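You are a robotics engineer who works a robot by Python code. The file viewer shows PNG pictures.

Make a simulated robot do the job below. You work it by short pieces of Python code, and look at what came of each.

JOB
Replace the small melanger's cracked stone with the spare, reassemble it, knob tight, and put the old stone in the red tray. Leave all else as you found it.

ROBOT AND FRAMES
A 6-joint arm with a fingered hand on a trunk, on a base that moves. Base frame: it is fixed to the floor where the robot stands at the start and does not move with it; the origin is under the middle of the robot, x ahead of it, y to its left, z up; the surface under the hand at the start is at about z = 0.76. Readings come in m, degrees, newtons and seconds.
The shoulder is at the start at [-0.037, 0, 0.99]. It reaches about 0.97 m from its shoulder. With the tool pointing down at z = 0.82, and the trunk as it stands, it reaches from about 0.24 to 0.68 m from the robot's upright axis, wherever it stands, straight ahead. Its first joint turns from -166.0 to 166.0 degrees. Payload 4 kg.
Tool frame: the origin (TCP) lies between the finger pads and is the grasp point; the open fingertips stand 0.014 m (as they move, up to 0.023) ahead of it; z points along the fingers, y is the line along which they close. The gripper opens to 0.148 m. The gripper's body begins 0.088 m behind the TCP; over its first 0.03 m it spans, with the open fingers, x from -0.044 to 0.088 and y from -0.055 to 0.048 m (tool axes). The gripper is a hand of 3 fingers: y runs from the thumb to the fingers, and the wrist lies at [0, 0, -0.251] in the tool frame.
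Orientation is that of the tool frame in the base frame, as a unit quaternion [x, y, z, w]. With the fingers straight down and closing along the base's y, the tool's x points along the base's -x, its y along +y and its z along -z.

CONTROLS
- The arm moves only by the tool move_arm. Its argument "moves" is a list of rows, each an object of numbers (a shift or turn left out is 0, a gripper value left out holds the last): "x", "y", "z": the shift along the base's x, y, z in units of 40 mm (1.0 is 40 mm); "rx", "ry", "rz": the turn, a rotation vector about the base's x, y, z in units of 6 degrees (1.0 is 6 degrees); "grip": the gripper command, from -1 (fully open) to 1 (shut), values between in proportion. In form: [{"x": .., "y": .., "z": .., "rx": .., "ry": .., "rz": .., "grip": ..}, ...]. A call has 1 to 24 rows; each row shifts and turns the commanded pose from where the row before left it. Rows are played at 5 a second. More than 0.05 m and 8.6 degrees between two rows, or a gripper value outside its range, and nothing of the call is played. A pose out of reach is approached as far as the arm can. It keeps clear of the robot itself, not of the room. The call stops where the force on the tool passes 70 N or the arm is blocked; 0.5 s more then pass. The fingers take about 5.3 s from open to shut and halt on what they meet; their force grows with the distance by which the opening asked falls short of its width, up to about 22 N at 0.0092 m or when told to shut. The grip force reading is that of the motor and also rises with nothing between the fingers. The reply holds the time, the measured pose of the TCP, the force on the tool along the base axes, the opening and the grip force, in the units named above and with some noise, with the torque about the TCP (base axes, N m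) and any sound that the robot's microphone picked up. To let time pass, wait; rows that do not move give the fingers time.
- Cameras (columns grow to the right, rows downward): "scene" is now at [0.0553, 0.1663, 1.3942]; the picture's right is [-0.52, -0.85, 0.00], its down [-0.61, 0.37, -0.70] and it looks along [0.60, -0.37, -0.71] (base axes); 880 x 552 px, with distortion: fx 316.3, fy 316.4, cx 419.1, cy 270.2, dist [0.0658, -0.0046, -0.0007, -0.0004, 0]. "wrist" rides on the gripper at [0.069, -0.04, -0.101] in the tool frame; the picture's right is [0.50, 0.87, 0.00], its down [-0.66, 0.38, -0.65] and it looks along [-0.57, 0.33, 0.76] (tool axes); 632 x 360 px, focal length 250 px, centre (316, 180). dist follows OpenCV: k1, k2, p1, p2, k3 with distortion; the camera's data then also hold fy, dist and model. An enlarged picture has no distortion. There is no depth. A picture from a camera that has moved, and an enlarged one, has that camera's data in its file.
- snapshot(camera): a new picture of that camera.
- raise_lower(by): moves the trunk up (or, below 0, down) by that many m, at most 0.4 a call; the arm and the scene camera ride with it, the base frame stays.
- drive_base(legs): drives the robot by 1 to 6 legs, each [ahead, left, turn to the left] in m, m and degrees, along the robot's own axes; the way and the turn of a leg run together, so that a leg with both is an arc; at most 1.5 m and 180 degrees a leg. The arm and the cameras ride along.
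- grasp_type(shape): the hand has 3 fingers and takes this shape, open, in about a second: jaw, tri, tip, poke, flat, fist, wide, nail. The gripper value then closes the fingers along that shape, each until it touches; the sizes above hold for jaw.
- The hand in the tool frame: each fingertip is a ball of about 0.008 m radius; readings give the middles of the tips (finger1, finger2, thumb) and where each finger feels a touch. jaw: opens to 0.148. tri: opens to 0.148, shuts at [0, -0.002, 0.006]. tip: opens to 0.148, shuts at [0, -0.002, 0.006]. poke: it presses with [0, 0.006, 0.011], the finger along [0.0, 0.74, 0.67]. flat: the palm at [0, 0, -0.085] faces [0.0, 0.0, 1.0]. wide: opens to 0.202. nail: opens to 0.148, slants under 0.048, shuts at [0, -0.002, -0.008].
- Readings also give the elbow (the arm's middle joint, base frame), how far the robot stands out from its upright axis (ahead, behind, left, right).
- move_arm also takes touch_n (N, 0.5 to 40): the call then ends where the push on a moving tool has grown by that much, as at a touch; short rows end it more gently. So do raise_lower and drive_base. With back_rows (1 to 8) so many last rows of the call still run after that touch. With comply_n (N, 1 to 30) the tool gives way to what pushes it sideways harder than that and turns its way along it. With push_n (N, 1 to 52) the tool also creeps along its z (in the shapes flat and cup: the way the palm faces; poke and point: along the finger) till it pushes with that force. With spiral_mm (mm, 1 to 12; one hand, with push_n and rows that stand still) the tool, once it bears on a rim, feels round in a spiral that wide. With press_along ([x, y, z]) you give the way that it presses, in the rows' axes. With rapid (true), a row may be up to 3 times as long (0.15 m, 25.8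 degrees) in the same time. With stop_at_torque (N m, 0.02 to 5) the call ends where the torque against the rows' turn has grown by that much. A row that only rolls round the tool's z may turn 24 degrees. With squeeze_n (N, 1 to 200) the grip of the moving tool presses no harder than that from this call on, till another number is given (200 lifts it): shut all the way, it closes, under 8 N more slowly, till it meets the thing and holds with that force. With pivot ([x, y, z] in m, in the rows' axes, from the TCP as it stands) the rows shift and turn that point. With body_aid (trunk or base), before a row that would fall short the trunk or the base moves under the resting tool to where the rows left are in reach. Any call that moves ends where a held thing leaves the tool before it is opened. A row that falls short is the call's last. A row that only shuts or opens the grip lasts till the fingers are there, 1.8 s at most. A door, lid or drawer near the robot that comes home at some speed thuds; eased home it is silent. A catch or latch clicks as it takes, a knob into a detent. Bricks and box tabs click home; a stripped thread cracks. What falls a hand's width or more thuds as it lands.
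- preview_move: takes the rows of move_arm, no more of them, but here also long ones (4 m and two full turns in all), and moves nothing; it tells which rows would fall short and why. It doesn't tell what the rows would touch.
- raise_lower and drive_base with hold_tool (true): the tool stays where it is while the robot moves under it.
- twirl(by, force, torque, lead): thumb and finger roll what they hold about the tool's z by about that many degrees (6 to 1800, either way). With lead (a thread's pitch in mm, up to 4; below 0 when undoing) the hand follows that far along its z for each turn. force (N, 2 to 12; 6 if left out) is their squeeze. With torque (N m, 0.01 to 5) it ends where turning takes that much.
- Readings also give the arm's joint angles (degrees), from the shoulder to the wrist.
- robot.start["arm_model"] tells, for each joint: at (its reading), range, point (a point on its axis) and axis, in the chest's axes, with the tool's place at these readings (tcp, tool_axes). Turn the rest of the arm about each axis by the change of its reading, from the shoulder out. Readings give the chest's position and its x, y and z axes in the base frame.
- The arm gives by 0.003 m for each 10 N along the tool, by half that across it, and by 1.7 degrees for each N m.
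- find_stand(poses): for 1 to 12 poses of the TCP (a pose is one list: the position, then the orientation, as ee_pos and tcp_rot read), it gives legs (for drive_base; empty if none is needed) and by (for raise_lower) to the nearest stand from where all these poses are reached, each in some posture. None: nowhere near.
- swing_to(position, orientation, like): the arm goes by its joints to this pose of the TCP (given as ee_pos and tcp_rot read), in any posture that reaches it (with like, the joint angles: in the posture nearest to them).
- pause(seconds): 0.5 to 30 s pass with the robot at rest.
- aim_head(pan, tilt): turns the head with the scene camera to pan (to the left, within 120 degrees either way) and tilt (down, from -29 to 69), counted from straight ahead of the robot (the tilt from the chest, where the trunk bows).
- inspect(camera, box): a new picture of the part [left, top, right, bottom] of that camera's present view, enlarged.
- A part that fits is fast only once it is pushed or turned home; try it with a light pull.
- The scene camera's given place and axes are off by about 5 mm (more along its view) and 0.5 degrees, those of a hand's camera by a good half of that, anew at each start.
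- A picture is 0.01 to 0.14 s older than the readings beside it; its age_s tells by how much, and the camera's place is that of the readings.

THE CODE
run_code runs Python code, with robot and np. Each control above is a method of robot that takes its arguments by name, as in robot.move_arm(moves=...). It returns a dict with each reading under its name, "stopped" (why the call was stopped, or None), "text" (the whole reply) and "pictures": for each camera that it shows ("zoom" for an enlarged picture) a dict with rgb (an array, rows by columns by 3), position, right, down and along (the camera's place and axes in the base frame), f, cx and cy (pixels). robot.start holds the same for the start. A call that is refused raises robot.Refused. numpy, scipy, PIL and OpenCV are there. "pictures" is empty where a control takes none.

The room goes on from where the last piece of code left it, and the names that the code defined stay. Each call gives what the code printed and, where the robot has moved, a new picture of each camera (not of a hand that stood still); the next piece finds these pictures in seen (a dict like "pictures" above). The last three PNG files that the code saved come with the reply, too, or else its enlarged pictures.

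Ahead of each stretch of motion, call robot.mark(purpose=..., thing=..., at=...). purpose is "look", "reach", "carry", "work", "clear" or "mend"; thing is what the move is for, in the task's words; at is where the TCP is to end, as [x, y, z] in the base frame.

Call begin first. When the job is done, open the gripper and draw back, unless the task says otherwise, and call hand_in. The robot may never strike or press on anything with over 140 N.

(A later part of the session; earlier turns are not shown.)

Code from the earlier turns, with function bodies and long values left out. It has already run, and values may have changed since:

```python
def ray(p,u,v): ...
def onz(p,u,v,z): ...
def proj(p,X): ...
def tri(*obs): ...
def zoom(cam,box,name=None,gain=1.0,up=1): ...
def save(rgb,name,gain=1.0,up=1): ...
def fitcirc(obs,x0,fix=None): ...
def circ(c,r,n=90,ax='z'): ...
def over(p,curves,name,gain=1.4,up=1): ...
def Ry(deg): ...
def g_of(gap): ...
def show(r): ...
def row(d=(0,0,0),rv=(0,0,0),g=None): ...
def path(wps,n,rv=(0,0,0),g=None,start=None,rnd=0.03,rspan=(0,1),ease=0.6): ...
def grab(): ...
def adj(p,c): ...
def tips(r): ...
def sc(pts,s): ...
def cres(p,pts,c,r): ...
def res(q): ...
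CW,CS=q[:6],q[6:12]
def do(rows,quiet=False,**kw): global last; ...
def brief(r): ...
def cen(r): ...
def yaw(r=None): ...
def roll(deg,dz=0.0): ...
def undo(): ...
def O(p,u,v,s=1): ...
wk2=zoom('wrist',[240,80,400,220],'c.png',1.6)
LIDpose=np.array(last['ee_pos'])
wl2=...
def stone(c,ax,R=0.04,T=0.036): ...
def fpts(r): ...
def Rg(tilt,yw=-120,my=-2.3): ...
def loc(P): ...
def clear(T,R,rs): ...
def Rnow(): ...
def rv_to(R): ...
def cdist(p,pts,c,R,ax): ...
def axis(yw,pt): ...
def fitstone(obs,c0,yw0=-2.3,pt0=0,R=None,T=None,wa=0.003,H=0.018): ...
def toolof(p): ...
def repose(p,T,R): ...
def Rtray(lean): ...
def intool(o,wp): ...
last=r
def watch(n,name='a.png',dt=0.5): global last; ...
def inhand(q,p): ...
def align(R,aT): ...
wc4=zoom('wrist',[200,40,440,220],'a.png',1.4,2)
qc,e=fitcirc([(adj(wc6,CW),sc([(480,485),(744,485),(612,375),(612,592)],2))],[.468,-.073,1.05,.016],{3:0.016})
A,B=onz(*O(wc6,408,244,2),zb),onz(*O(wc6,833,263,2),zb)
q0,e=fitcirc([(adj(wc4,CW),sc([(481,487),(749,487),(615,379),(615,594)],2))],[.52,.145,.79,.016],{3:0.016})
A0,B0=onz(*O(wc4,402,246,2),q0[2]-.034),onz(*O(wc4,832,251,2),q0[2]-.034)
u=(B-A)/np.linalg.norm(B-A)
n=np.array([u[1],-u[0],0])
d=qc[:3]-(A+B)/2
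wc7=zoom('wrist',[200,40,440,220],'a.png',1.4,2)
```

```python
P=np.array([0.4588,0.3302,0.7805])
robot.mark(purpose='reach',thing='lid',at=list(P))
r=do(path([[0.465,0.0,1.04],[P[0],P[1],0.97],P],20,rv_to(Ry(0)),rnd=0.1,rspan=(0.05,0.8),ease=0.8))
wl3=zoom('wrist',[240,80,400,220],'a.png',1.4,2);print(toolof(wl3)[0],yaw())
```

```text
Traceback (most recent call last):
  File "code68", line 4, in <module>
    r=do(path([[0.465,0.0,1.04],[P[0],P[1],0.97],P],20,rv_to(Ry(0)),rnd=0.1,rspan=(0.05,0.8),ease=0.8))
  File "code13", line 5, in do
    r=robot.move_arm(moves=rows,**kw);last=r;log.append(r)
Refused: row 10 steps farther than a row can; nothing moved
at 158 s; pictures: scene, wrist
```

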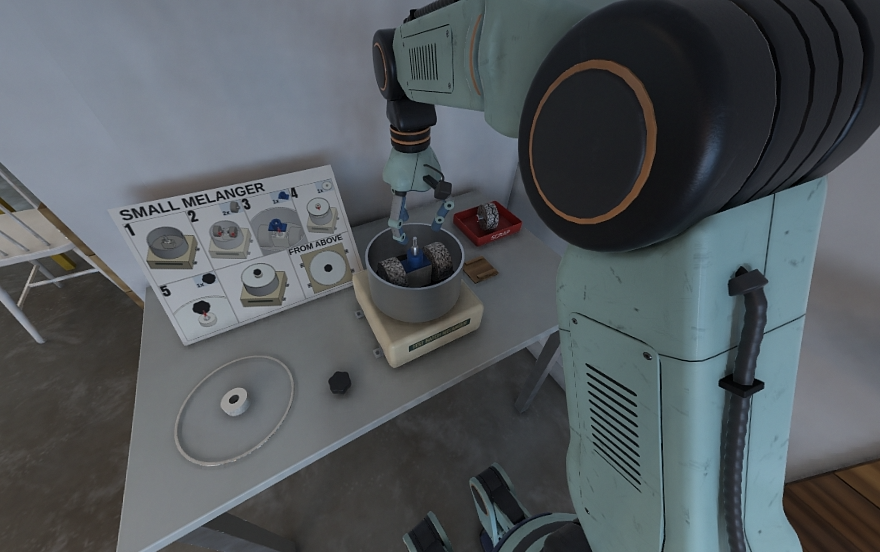

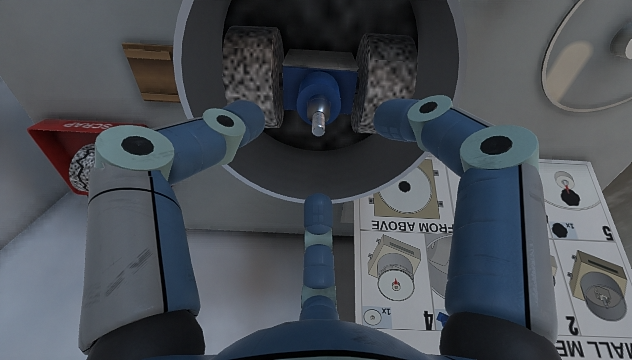

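```python
r=do(path([[0.465,0.0,1.04],[P[0],P[1],0.95],P],23,rv_to(Ry(0)),rnd=0.1,rspan=(0.05,0.8),ease=0.8))
wl3=zoom('wrist',[240,80,400,220],'a.png',1.4,2);print(toolof(wl3)[0],yaw())
```

```text
clock: 162.7 | ee_pos: [0.4594, 0.3306, 0.7809] | tcp_rot: [0.002, 1.0, -0.003, 0.003] | force: [-0.1, 0.0, -0.7] | ft_torque: [0.03, -0.01, 0.0] | finger_gap: 0.0618 | grasp_force: 0.0 | fingertips: [[0.0335, 0.0196, 0.0061], [-0.0339, 0.0187, 0.0064], [0.0, -0.0392, 0.0065]] | joint angles: [-34.9, 37.8, 0.0, 80.9, -8.9, 52.1, -49.9] | joints allow a turn about the tool's z of: [220.0, -120.0] | stopped: None
[0.4585 0.3307 0.7808] [-0.2282 -0.3445 -0.3431]
at 163 s; pictures: scene, wrist, a.png
```

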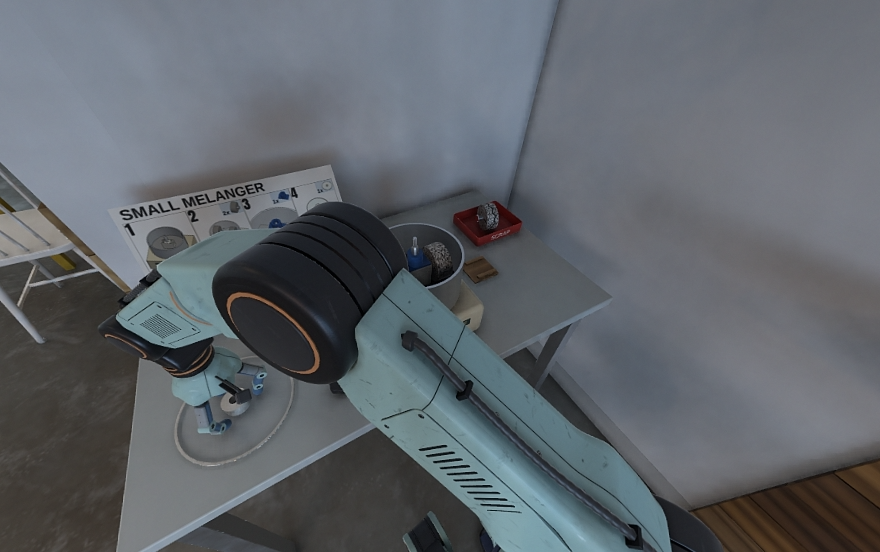

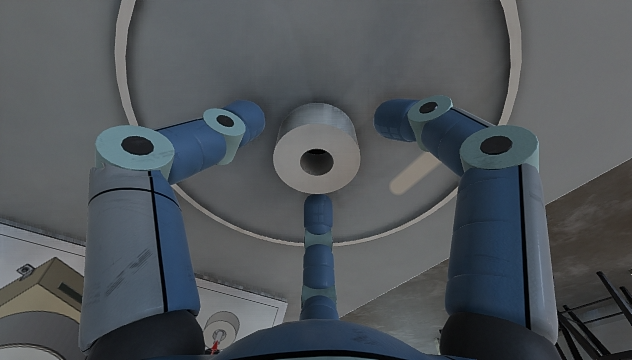

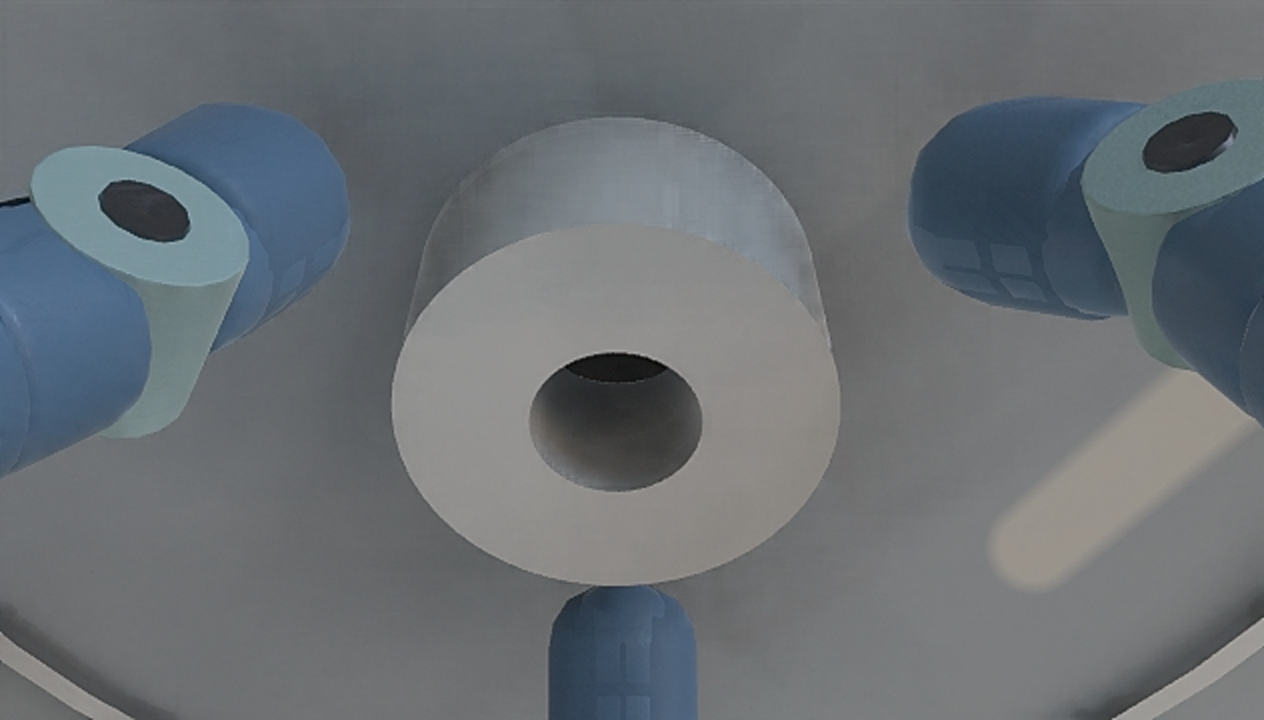

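```python
r=do([row((0,-0.0008,-0.0005),g=g_of(0.05)),row(g=g_of(0.03)),row(),row()])
if last['finger_gap']>0.036:
    P=np.array([0.468,-0.0728,1.037])
    robot.mark(purpose='carry',thing='lid',at=[0.468,-0.073,0.982])
    r=do(path([[0.459,0.33,1.05],[P[0],P[1],1.075],P],24,rv_to(Ry(0)),rnd=0.1))
    wl4=zoom('wrist',[220,40,420,220],'a.png',1.4,2);sl4=zoom('scene',[355,190,475,280],'b.png',1.6,1.5)
```

```text
clock: 164.5 | ee_pos: [0.4588, 0.3306, 0.7799] | tcp_rot: [0.002, 1.0, -0.003, 0.003] | force: [-0.4, -0.4, -0.2] | mean force: [-0.04, -0.26, -0.03] | ft_torque: [-0.02, -0.02, 0.03] | finger_gap: 0.0399 | grasp_force: 15.2 | fingertips: [[0.0226, 0.0133, 0.0055], [-0.0236, 0.0138, 0.0054], [0.0003, -0.0249, 0.0044]] | touch: [[0.0181, 0.0126, 0.0052], [-0.0199, 0.0108, 0.0054], [0.0015, -0.0206, 0.0053]] | joint angles: [-34.8, 37.8, 0.0, 81.0, -8.9, 52.0, -49.9] | joints allow a turn about the tool's z of: [220.0, -120.0] | stopped: None
clock: 169.8 | ee_pos: [0.4672, -0.0734, 1.0378] | tcp_rot: [0.002, 1.0, 0.001, 0.001] | force: [-0.4, -0.9, -0.3] | ft_torque: [0.02, 0.03, -0.02] | finger_gap: 0.039 | grasp_force: 21.8 | fingertips: [[0.0226, 0.0133, 0.0055], [-0.0239, 0.0135, 0.005], [0.0003, -0.0249, 0.0044]] | touch: [[0.0175, 0.0111, 0.0053], [-0.0189, 0.0105, 0.0044], [0.0016, -0.0211, 0.0054]] | joint angles: [9.6, 8.7, 0.0, 82.8, 2.0, 77.2, -99.6] | joints allow a turn about the tool's z of: [270.0, -70.0] | stopped: None
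at 170 s; pictures: scene, wrist, a.png, b.png
```

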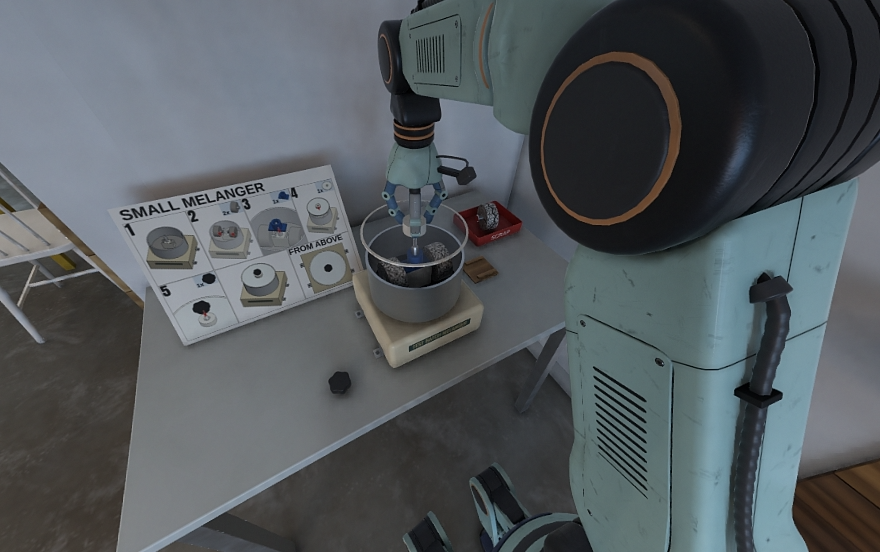

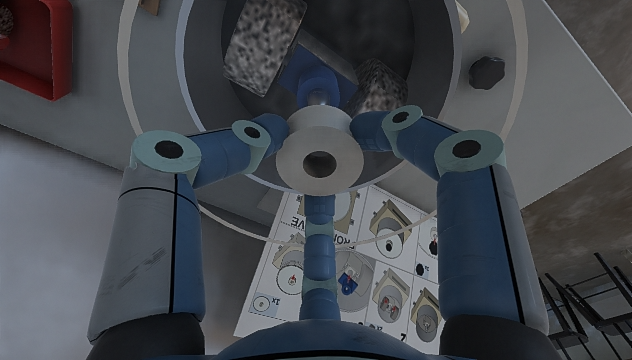

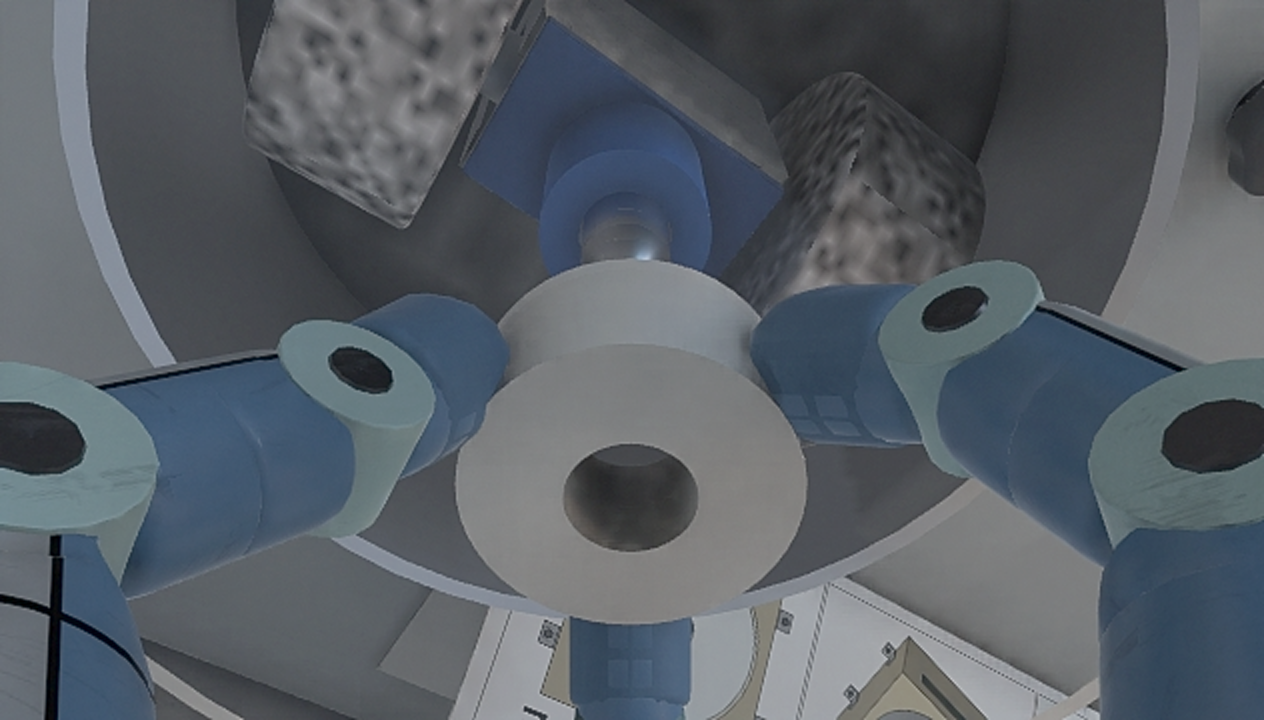

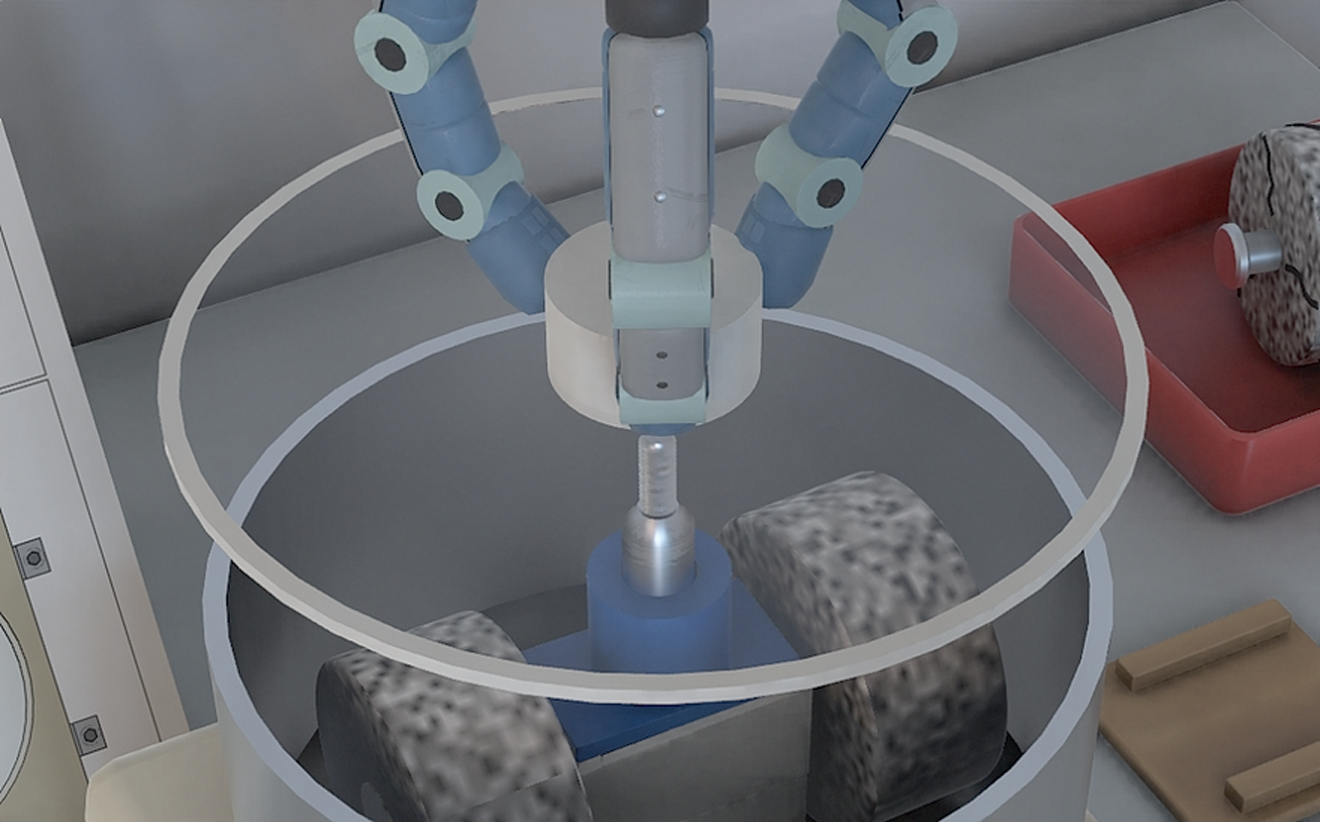

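```python
qa,e=fitcirc([(adj(wl4,CW),sc([(455,485),(807,485),(631,343),(631,624)],2))],[.468,-.073,1.04,.0218],{3:0.0218})
qb,e=fitcirc([(adj(wl4,CW),sc([(539,232),(711,232),(625,148)],2))],[.468,-.073,.96,.016],{2:0.9595});print(qa,qb)
d=np.r_[np.clip(qb[:2]-qa[:2],-0.002,0.002),-0.004]
r=do([row(d)]+[row((0,0,-0.005))]*9+[row((0,0,-0.0025))]*5,touch_n=7)
wl5=zoom('wrist',[240,80,400,220],'a.png',1.4,2);sl5=zoom('scene',[355,210,475,300],'b.png',1.6,1.5)
```

```text
[ 0.4681 -0.0731  1.039   0.0218] [ 0.4676 -0.0734  0.9595  0.0159]
clock: 173.5 | ee_pos: [0.4675, -0.0732, 0.9803] | tcp_rot: [0.002, 1.0, 0.0, 0.001] | force: [-0.4, -0.1, 1.4] | ft_torque: [-0.05, -0.05, -0.01] | finger_gap: 0.039 | grasp_force: 22.5 | fingertips: [[0.0226, 0.0133, 0.0055], [-0.0239, 0.0135, 0.005], [0.0003, -0.0249, 0.0044]] | touch: [[0.0181, 0.0114, 0.0051], [-0.0187, 0.011, 0.005], [0.0005, -0.0212, 0.0046]] | joint angles: [9.4, 10.5, 0.0, 89.8, 1.9, 68.3, -99.6] | joints allow a turn about the tool's z of: [270.0, -70.0] | stopped in row 15: the force on the tool changed by as much as was asked; the commanded pose now lies on the row's line, as far along as the tool got | stopped: stopped in row 15: the force on the tool changed by as much as was asked; the commanded pose now lies on the row's line, as far along as the tool got
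at 173 s; pictures: scene, wrist, a.png, b.png
```

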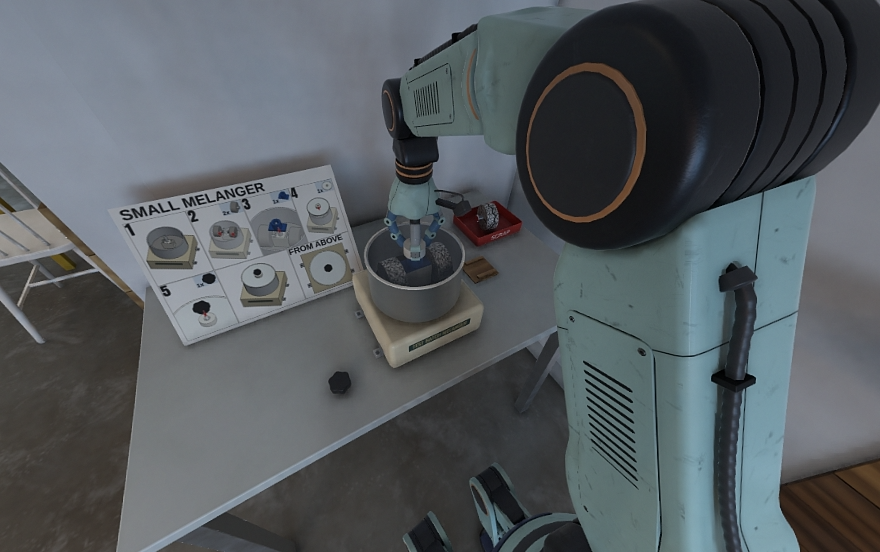

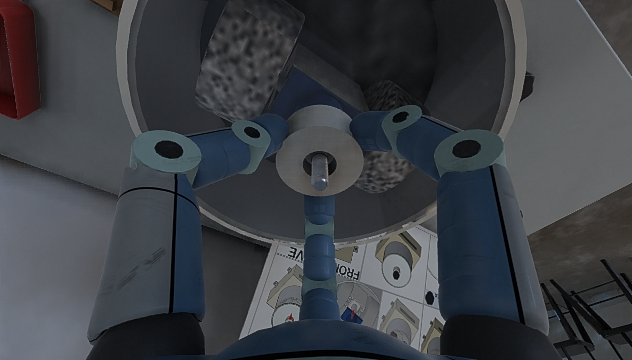

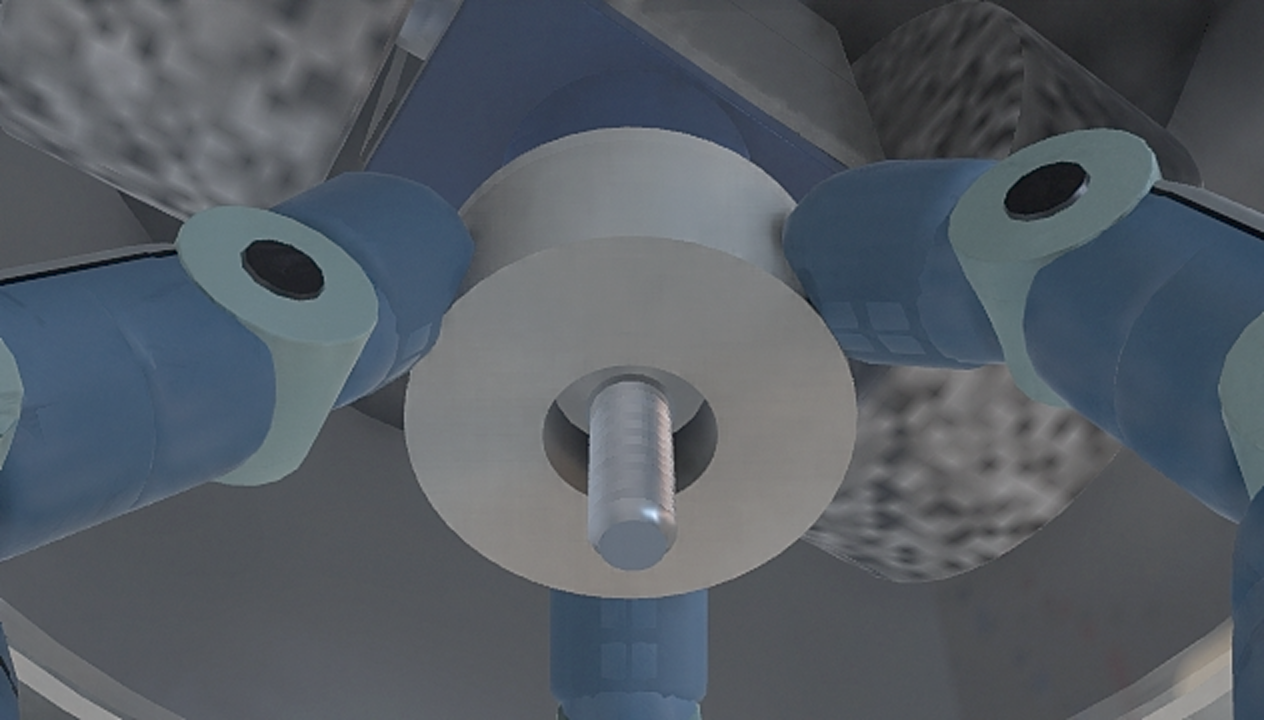

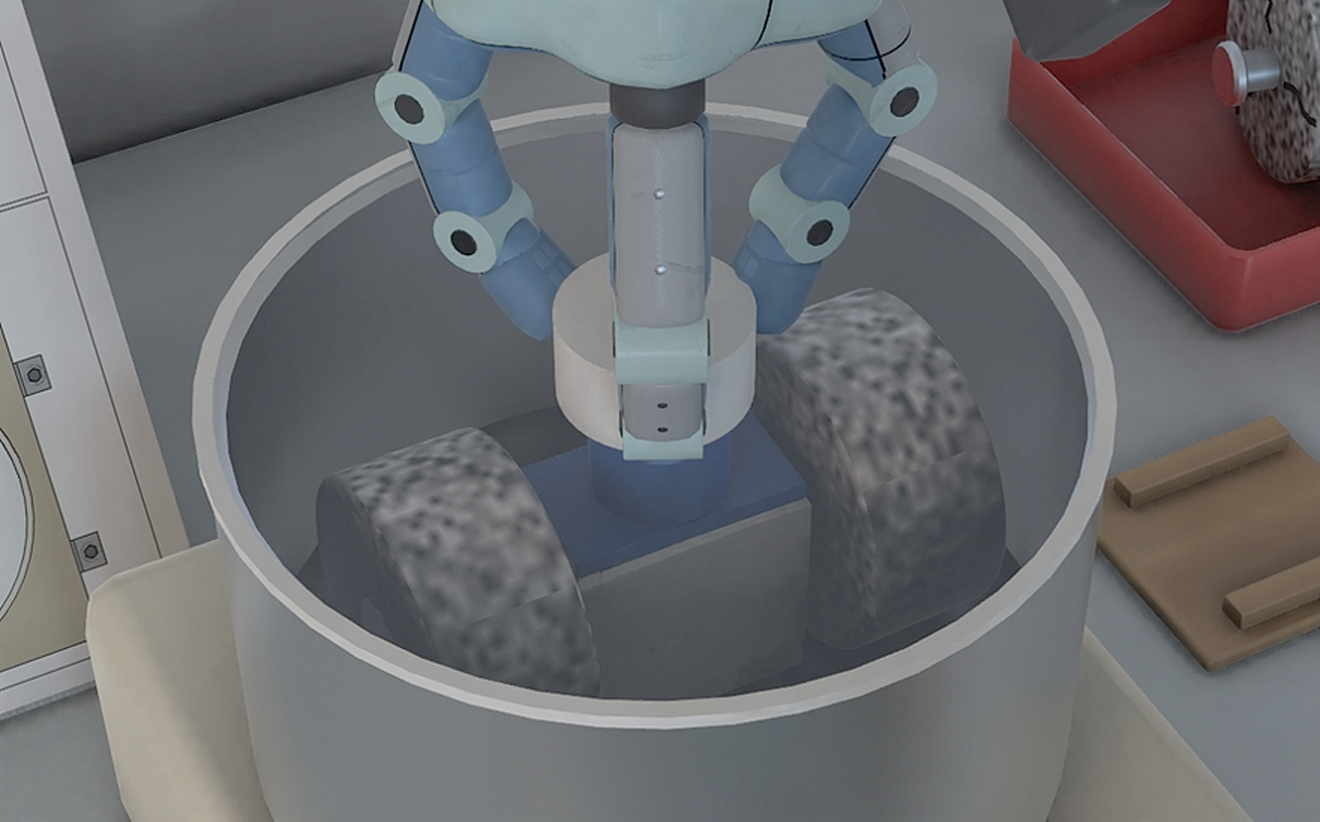

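```python
a,b=onz(*O(wk2,200,203),0.784),onz(*O(wk2,426,216),0.784);print((a+b)/2,np.degrees(np.arctan2(-(b-a)[0],(b-a)[1])),toolof(wk2)[0])
robot.mark(purpose='clear',thing='lid',at=list(last['ee_pos']))
r=do([row(g=g_of(0.06))])
P=np.array([0.386,0.151,0.7835])
robot.mark(purpose='reach',thing='knob',at=list(P))
r=do(path([[0.4675,-0.0732,1.075],[P[0],P[1],1.04],P],22,rv_to(Ry(-4)),rnd=0.08,rspan=(0.2,0.8),ease=0.8))
wk3=zoom('wrist',[240,80,400,220],'a.png',1.6,2);print(toolof(wk3)[0],yaw())
```

```text
[0.3863 0.1511 0.784 ] 26.363989140093995 [0.3864 0.1511 0.7836]
clock: 174.6 | ee_pos: [0.4675, -0.0732, 0.9798] | tcp_rot: [0.002, 1.0, 0.001, 0.001] | force: [1.3, 1.2, -0.3] | mean force: [-0.08, -0.09, 0.77] | ft_torque: [-0.04, -0.02, 0.0] | finger_gap: 0.0615 | grasp_force: 0.1 | fingertips: [[0.033, 0.0189, 0.0056], [-0.0331, 0.0183, 0.0049], [0.0004, -0.0381, 0.006]] | joint angles: [9.4, 10.5, 0.0, 89.8, 2.0, 68.3, -99.6] | joints allow a turn about the tool's z of: [270.0, -70.0] | stopped: None
clock: 179.4 | ee_pos: [0.3867, 0.1508, 0.7855] | tcp_rot: [0.033, 0.999, 0.0, -0.003] | force: [-0.6, 0.8, -0.9] | ft_torque: [-0.01, 0.02, 0.02] | finger_gap: 0.0615 | grasp_force: 0.0 | fingertips: [[0.033, 0.0189, 0.0056], [-0.0331, 0.0183, 0.0049], [0.0004, -0.0381, 0.006]] | joint angles: [-20.1, 19.1, 0.0, 114.7, -6.5, 35.9, -61.2] | joints allow a turn about the tool's z of: [230.0, -110.0] | stopped: None
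[0.3863 0.1497 0.784 ] [-3.784   0.3437 -0.0114]
at 179 s; pictures: scene, wrist, a.png
```

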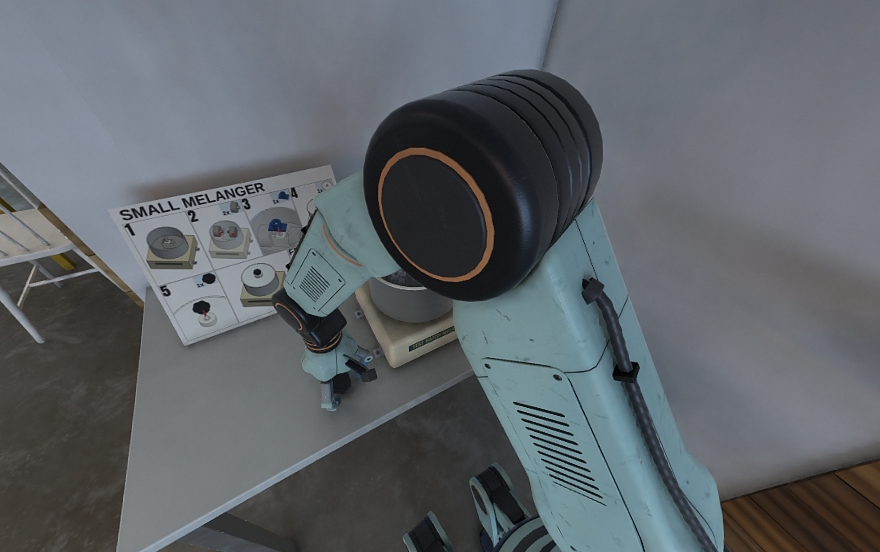

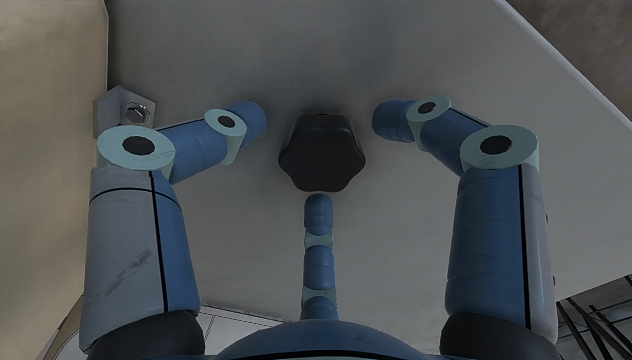

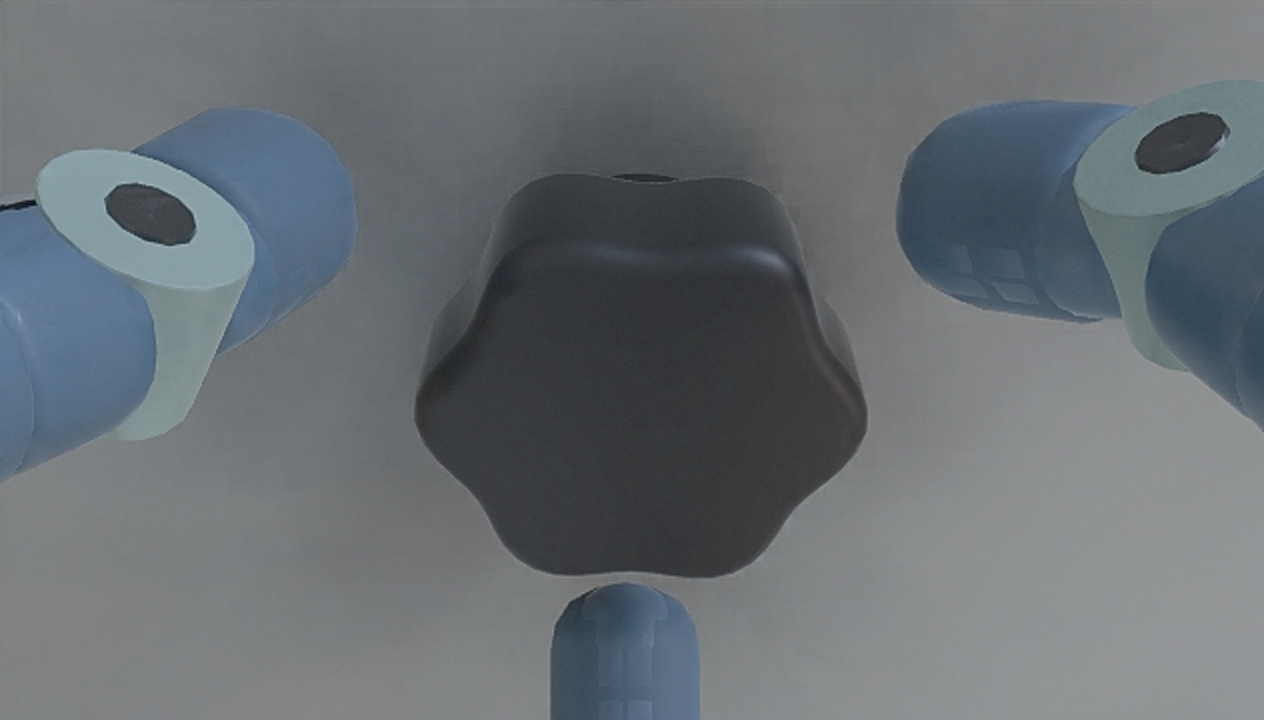

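```python
r=do([row((-0.0006,0.0012,-0.0005),g=g_of(0.05)),row(g=g_of(0.022)),row(),row()])
wk4=zoom('wrist',[240,80,400,220],'c.png',1.6,2)
if last['finger_gap']>0.033:
    P=np.array([0.4677,-0.0733,1.036])
    robot.mark(purpose='carry',thing='knob',at=[0.4677,-0.0733,1.012])
    r=do(path([[0.386,0.151,1.055],[P[0],P[1],1.075],P],22,rv_to(Ry(60)),rnd=0.08,rspan=(0.25,0.92)))
    wk5=zoom('wrist',[240,60,400,220],'a.png',1.6,2);sk5=zoom('scene',[390,205,440,265],'b.png',1.6,1.5);print(yaw())
```

```text
clock: 180.9 | ee_pos: [0.3847, 0.1512, 0.7849] | tcp_rot: [0.033, 0.999, 0.0, -0.003] | force: [0.0, 0.2, 0.0] | mean force: [-0.12, -0.11, 0.06] | ft_torque: [-0.01, 0.03, -0.01] | finger_gap: 0.0375 | grasp_force: 22.0 | fingertips: [[0.0222, 0.0132, 0.0047], [-0.0242, 0.0129, 0.0052], [0.0003, -0.0242, 0.0045]] | touch: [[0.0175, 0.0106, 0.0053], [-0.0185, 0.0109, 0.0053], [0.0015, -0.0195, 0.0043]] | joint angles: [-20.4, 19.1, 0.0, 114.8, -6.6, 35.8, -60.8] | joints allow a turn about the tool's z of: [230.0, -110.0] | stopped: None
clock: 185.7 | ee_pos: [0.4684, -0.0728, 1.034] | tcp_rot: [-0.499, 0.867, 0.001, 0.001] | force: [-0.7, -0.6, -0.4] | ft_torque: [0.01, 0.04, -0.02] | finger_gap: 0.0374 | grasp_force: 22.1 | fingertips: [[0.0226, 0.0133, 0.0049], [-0.0225, 0.0139, 0.0052], [0.0003, -0.0242, 0.0045]] | touch: [[0.019, 0.0117, 0.0053], [-0.0182, 0.0114, 0.0055], [0.0011, -0.019, 0.005]] | joint angles: [9.6, 8.9, 0.0, 83.1, 2.1, 76.7, -159.7] | joints allow a turn about the tool's z of: [330.0, -10.0] | stopped: None
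[59.8449 -0.1564  0.0421]
at 186 s; pictures: scene, wrist, c.png, a.png, b.png
```

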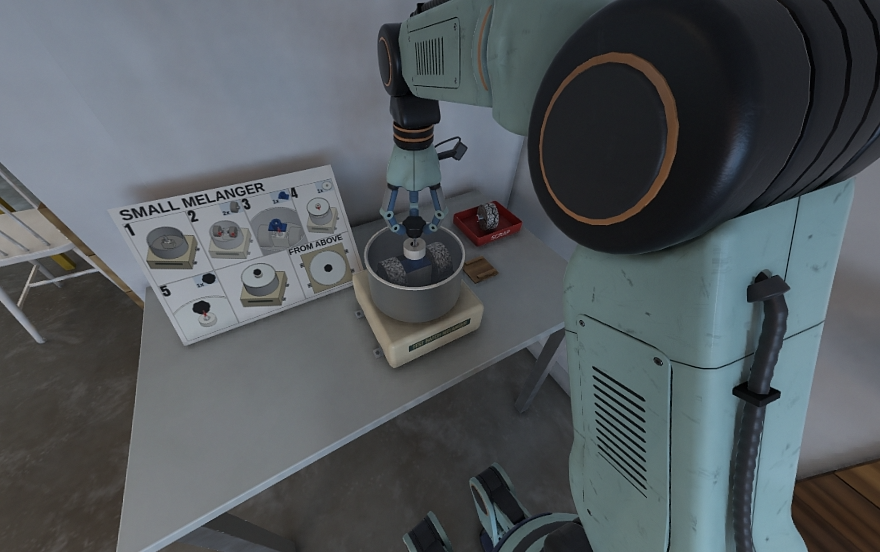

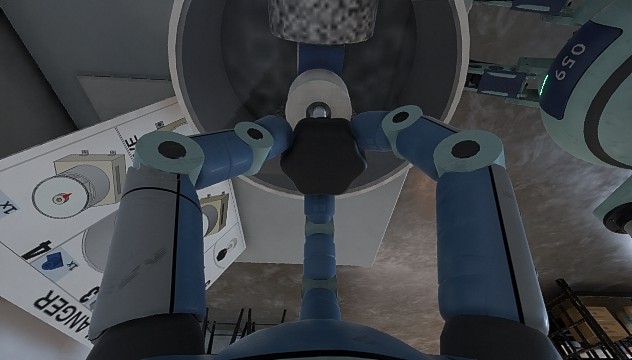

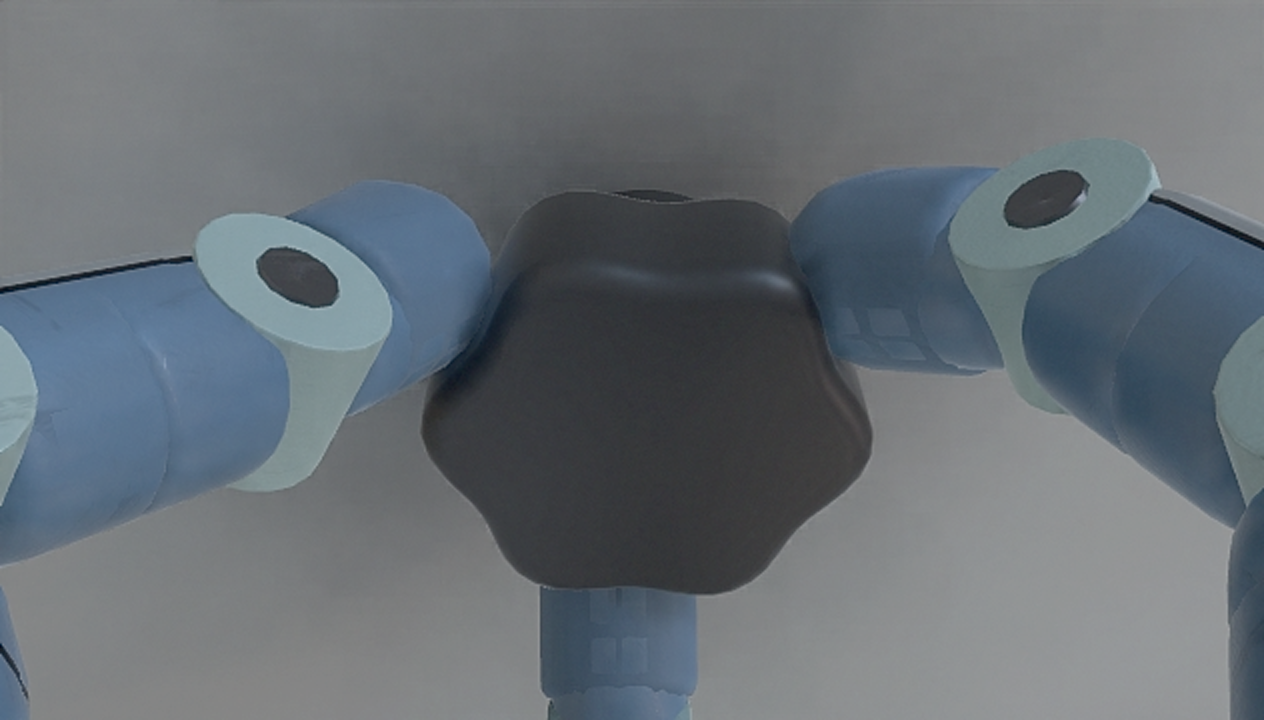

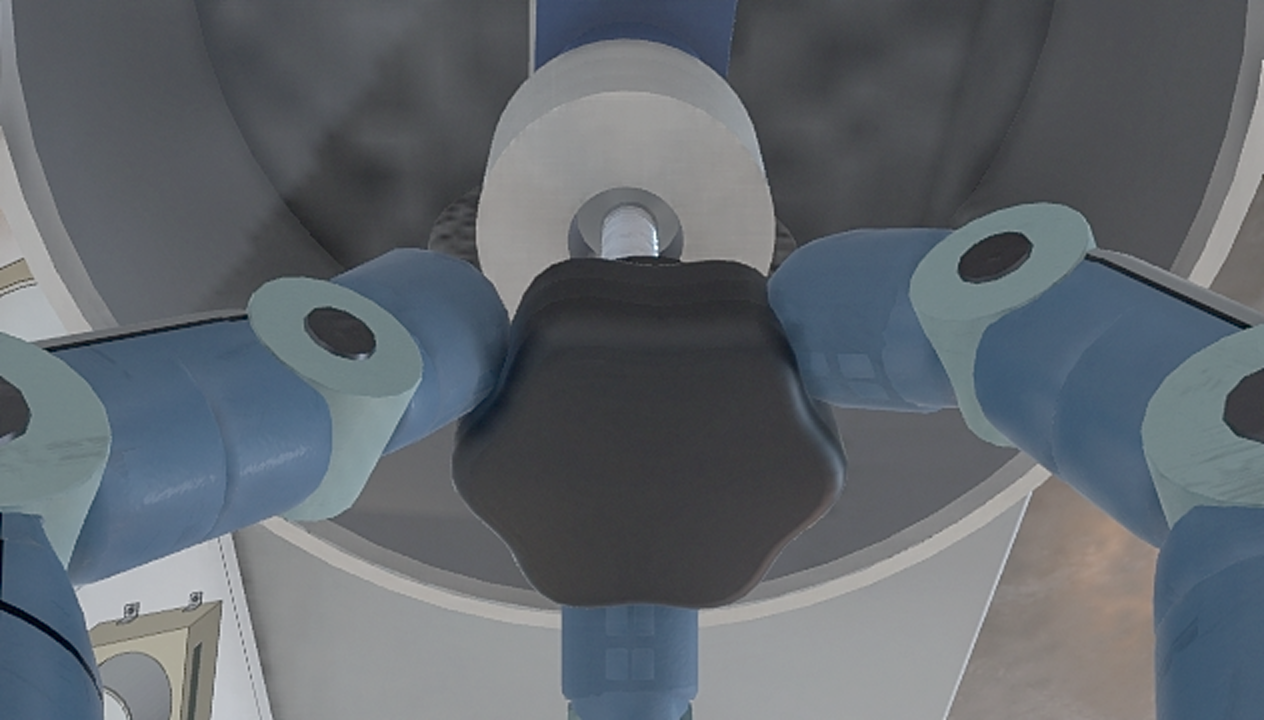

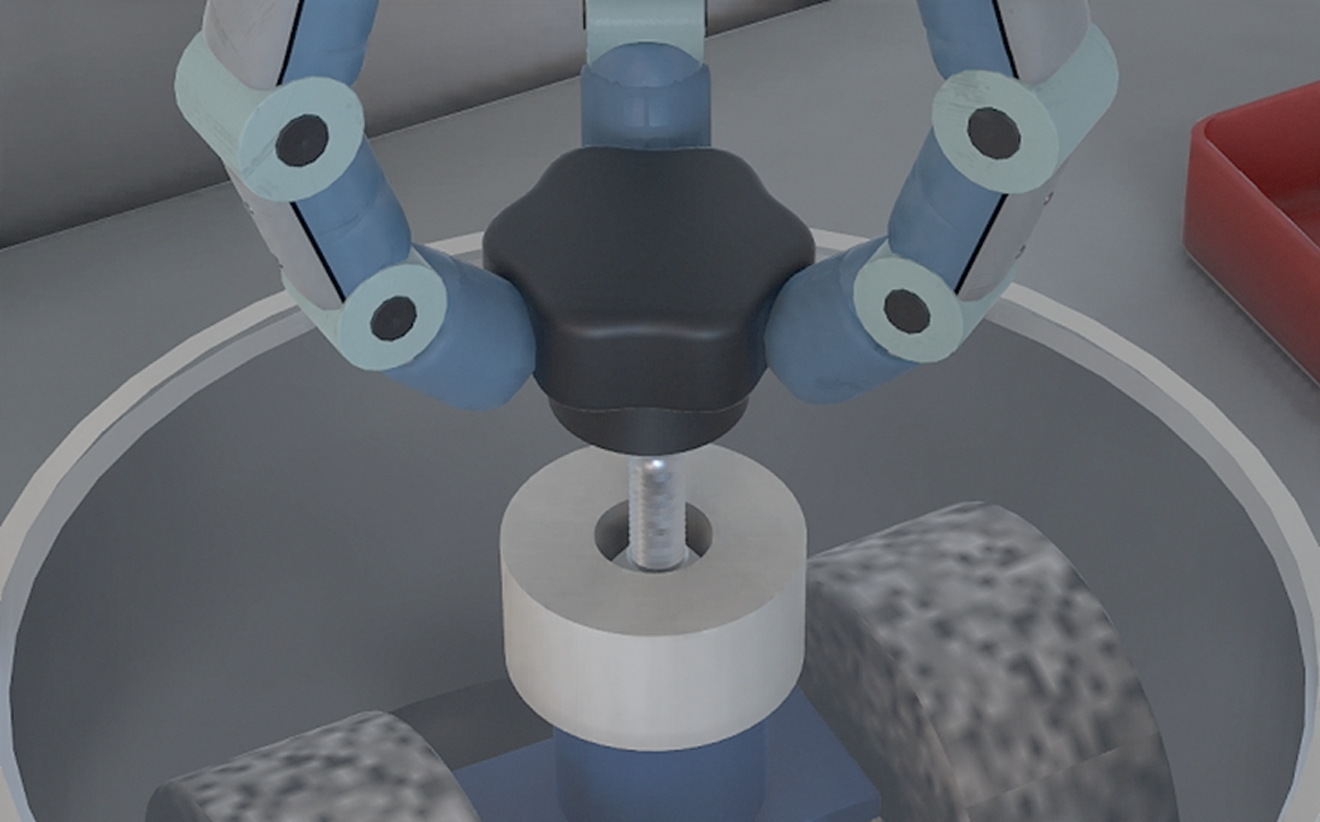

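```python
K,e=tri(O(wk5,649,470,2),O(sk5,649,243,1.5));print('knob top',K,e,toolof(wk5)[0])
qk,e=fitcirc([(adj(sk5,CS),sc([(549,400),(748,400),(648,456),(590,446),(706,446)],1.5)),(adj(wk5,CW),sc([(643,256)],2))],[.468,-.073,1.01,.0135]);print('knob bottom',qk,e)
qh,e=fitcirc([(adj(sk5,CS),sc([(500,535),(807,535),(654,636)],1.5)),(adj(wk5,CW),sc([(476,235),(776,235),(626,91)],2))],[.468,-.073,.98,.0218]);print('hub',qh,e)
print('stud',tri(O(wk5,630,230,2),O(sk5,658,550,1.5)))
```

```text
knob top [ 0.4664 -0.0714  1.0351] [0.0003006555404321025, 0.00030065554043207137] [ 0.4685 -0.0724  1.0333]
knob bottom [ 0.4665 -0.0709  1.0097  0.0139] 0.00020408069494771974
hub [ 0.4684 -0.0726  0.9818  0.022 ] 0.00012927804756709266
stud (array([ 0.4679, -0.0732,  0.9787]), [0.0002137271025695057, 0.00021372710256956678])
at 186 s; pictures: none, as the robot has not moved
```

```python
r=do([row((0.0014,-0.0022,-0.002))]+[row((0,0,-0.003))]*2+[row((0,0,-0.002))]*9,touch_n=4)
wk6=zoom('wrist',[240,60,400,220],'a.png',1.6,2);sk6=zoom('scene',[390,205,440,265],'b.png',1.6,1.5);print(toolof(wk6)[0])
```

```text
clock: 188.8 | ee_pos: [0.4699, -0.0733, 1.011] | tcp_rot: [-0.499, 0.867, 0.001, 0.001] | force: [0.9, -0.6, 1.6] | ft_torque: [-0.03, 0.06, 0.01] | finger_gap: 0.0375 | grasp_force: 21.4 | fingertips: [[0.0226, 0.0133, 0.0049], [-0.0225, 0.0139, 0.0052], [0.0003, -0.0242, 0.0045]] | touch: [[0.0189, 0.011, 0.0049], [-0.0181, 0.0118, 0.0051], [0.0012, -0.0188, 0.005]] | joint angles: [9.6, 9.8, 0.0, 85.6, 2.1, 73.2, -159.8] | joints allow a turn about the tool's z of: [330.0, -10.0] | stopped in row 12: the force on the tool changed by as much as was asked; the commanded pose now lies on the row's line, as far along as the tool got | stopped: stopped in row 12: the force on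 the tool changed by as much as was asked; the commanded pose now lies on the row's line, as far along as the tool got
[ 0.4699 -0.073   1.0095]
at 189 s; pictures: scene, wrist, a.png, b.png
```

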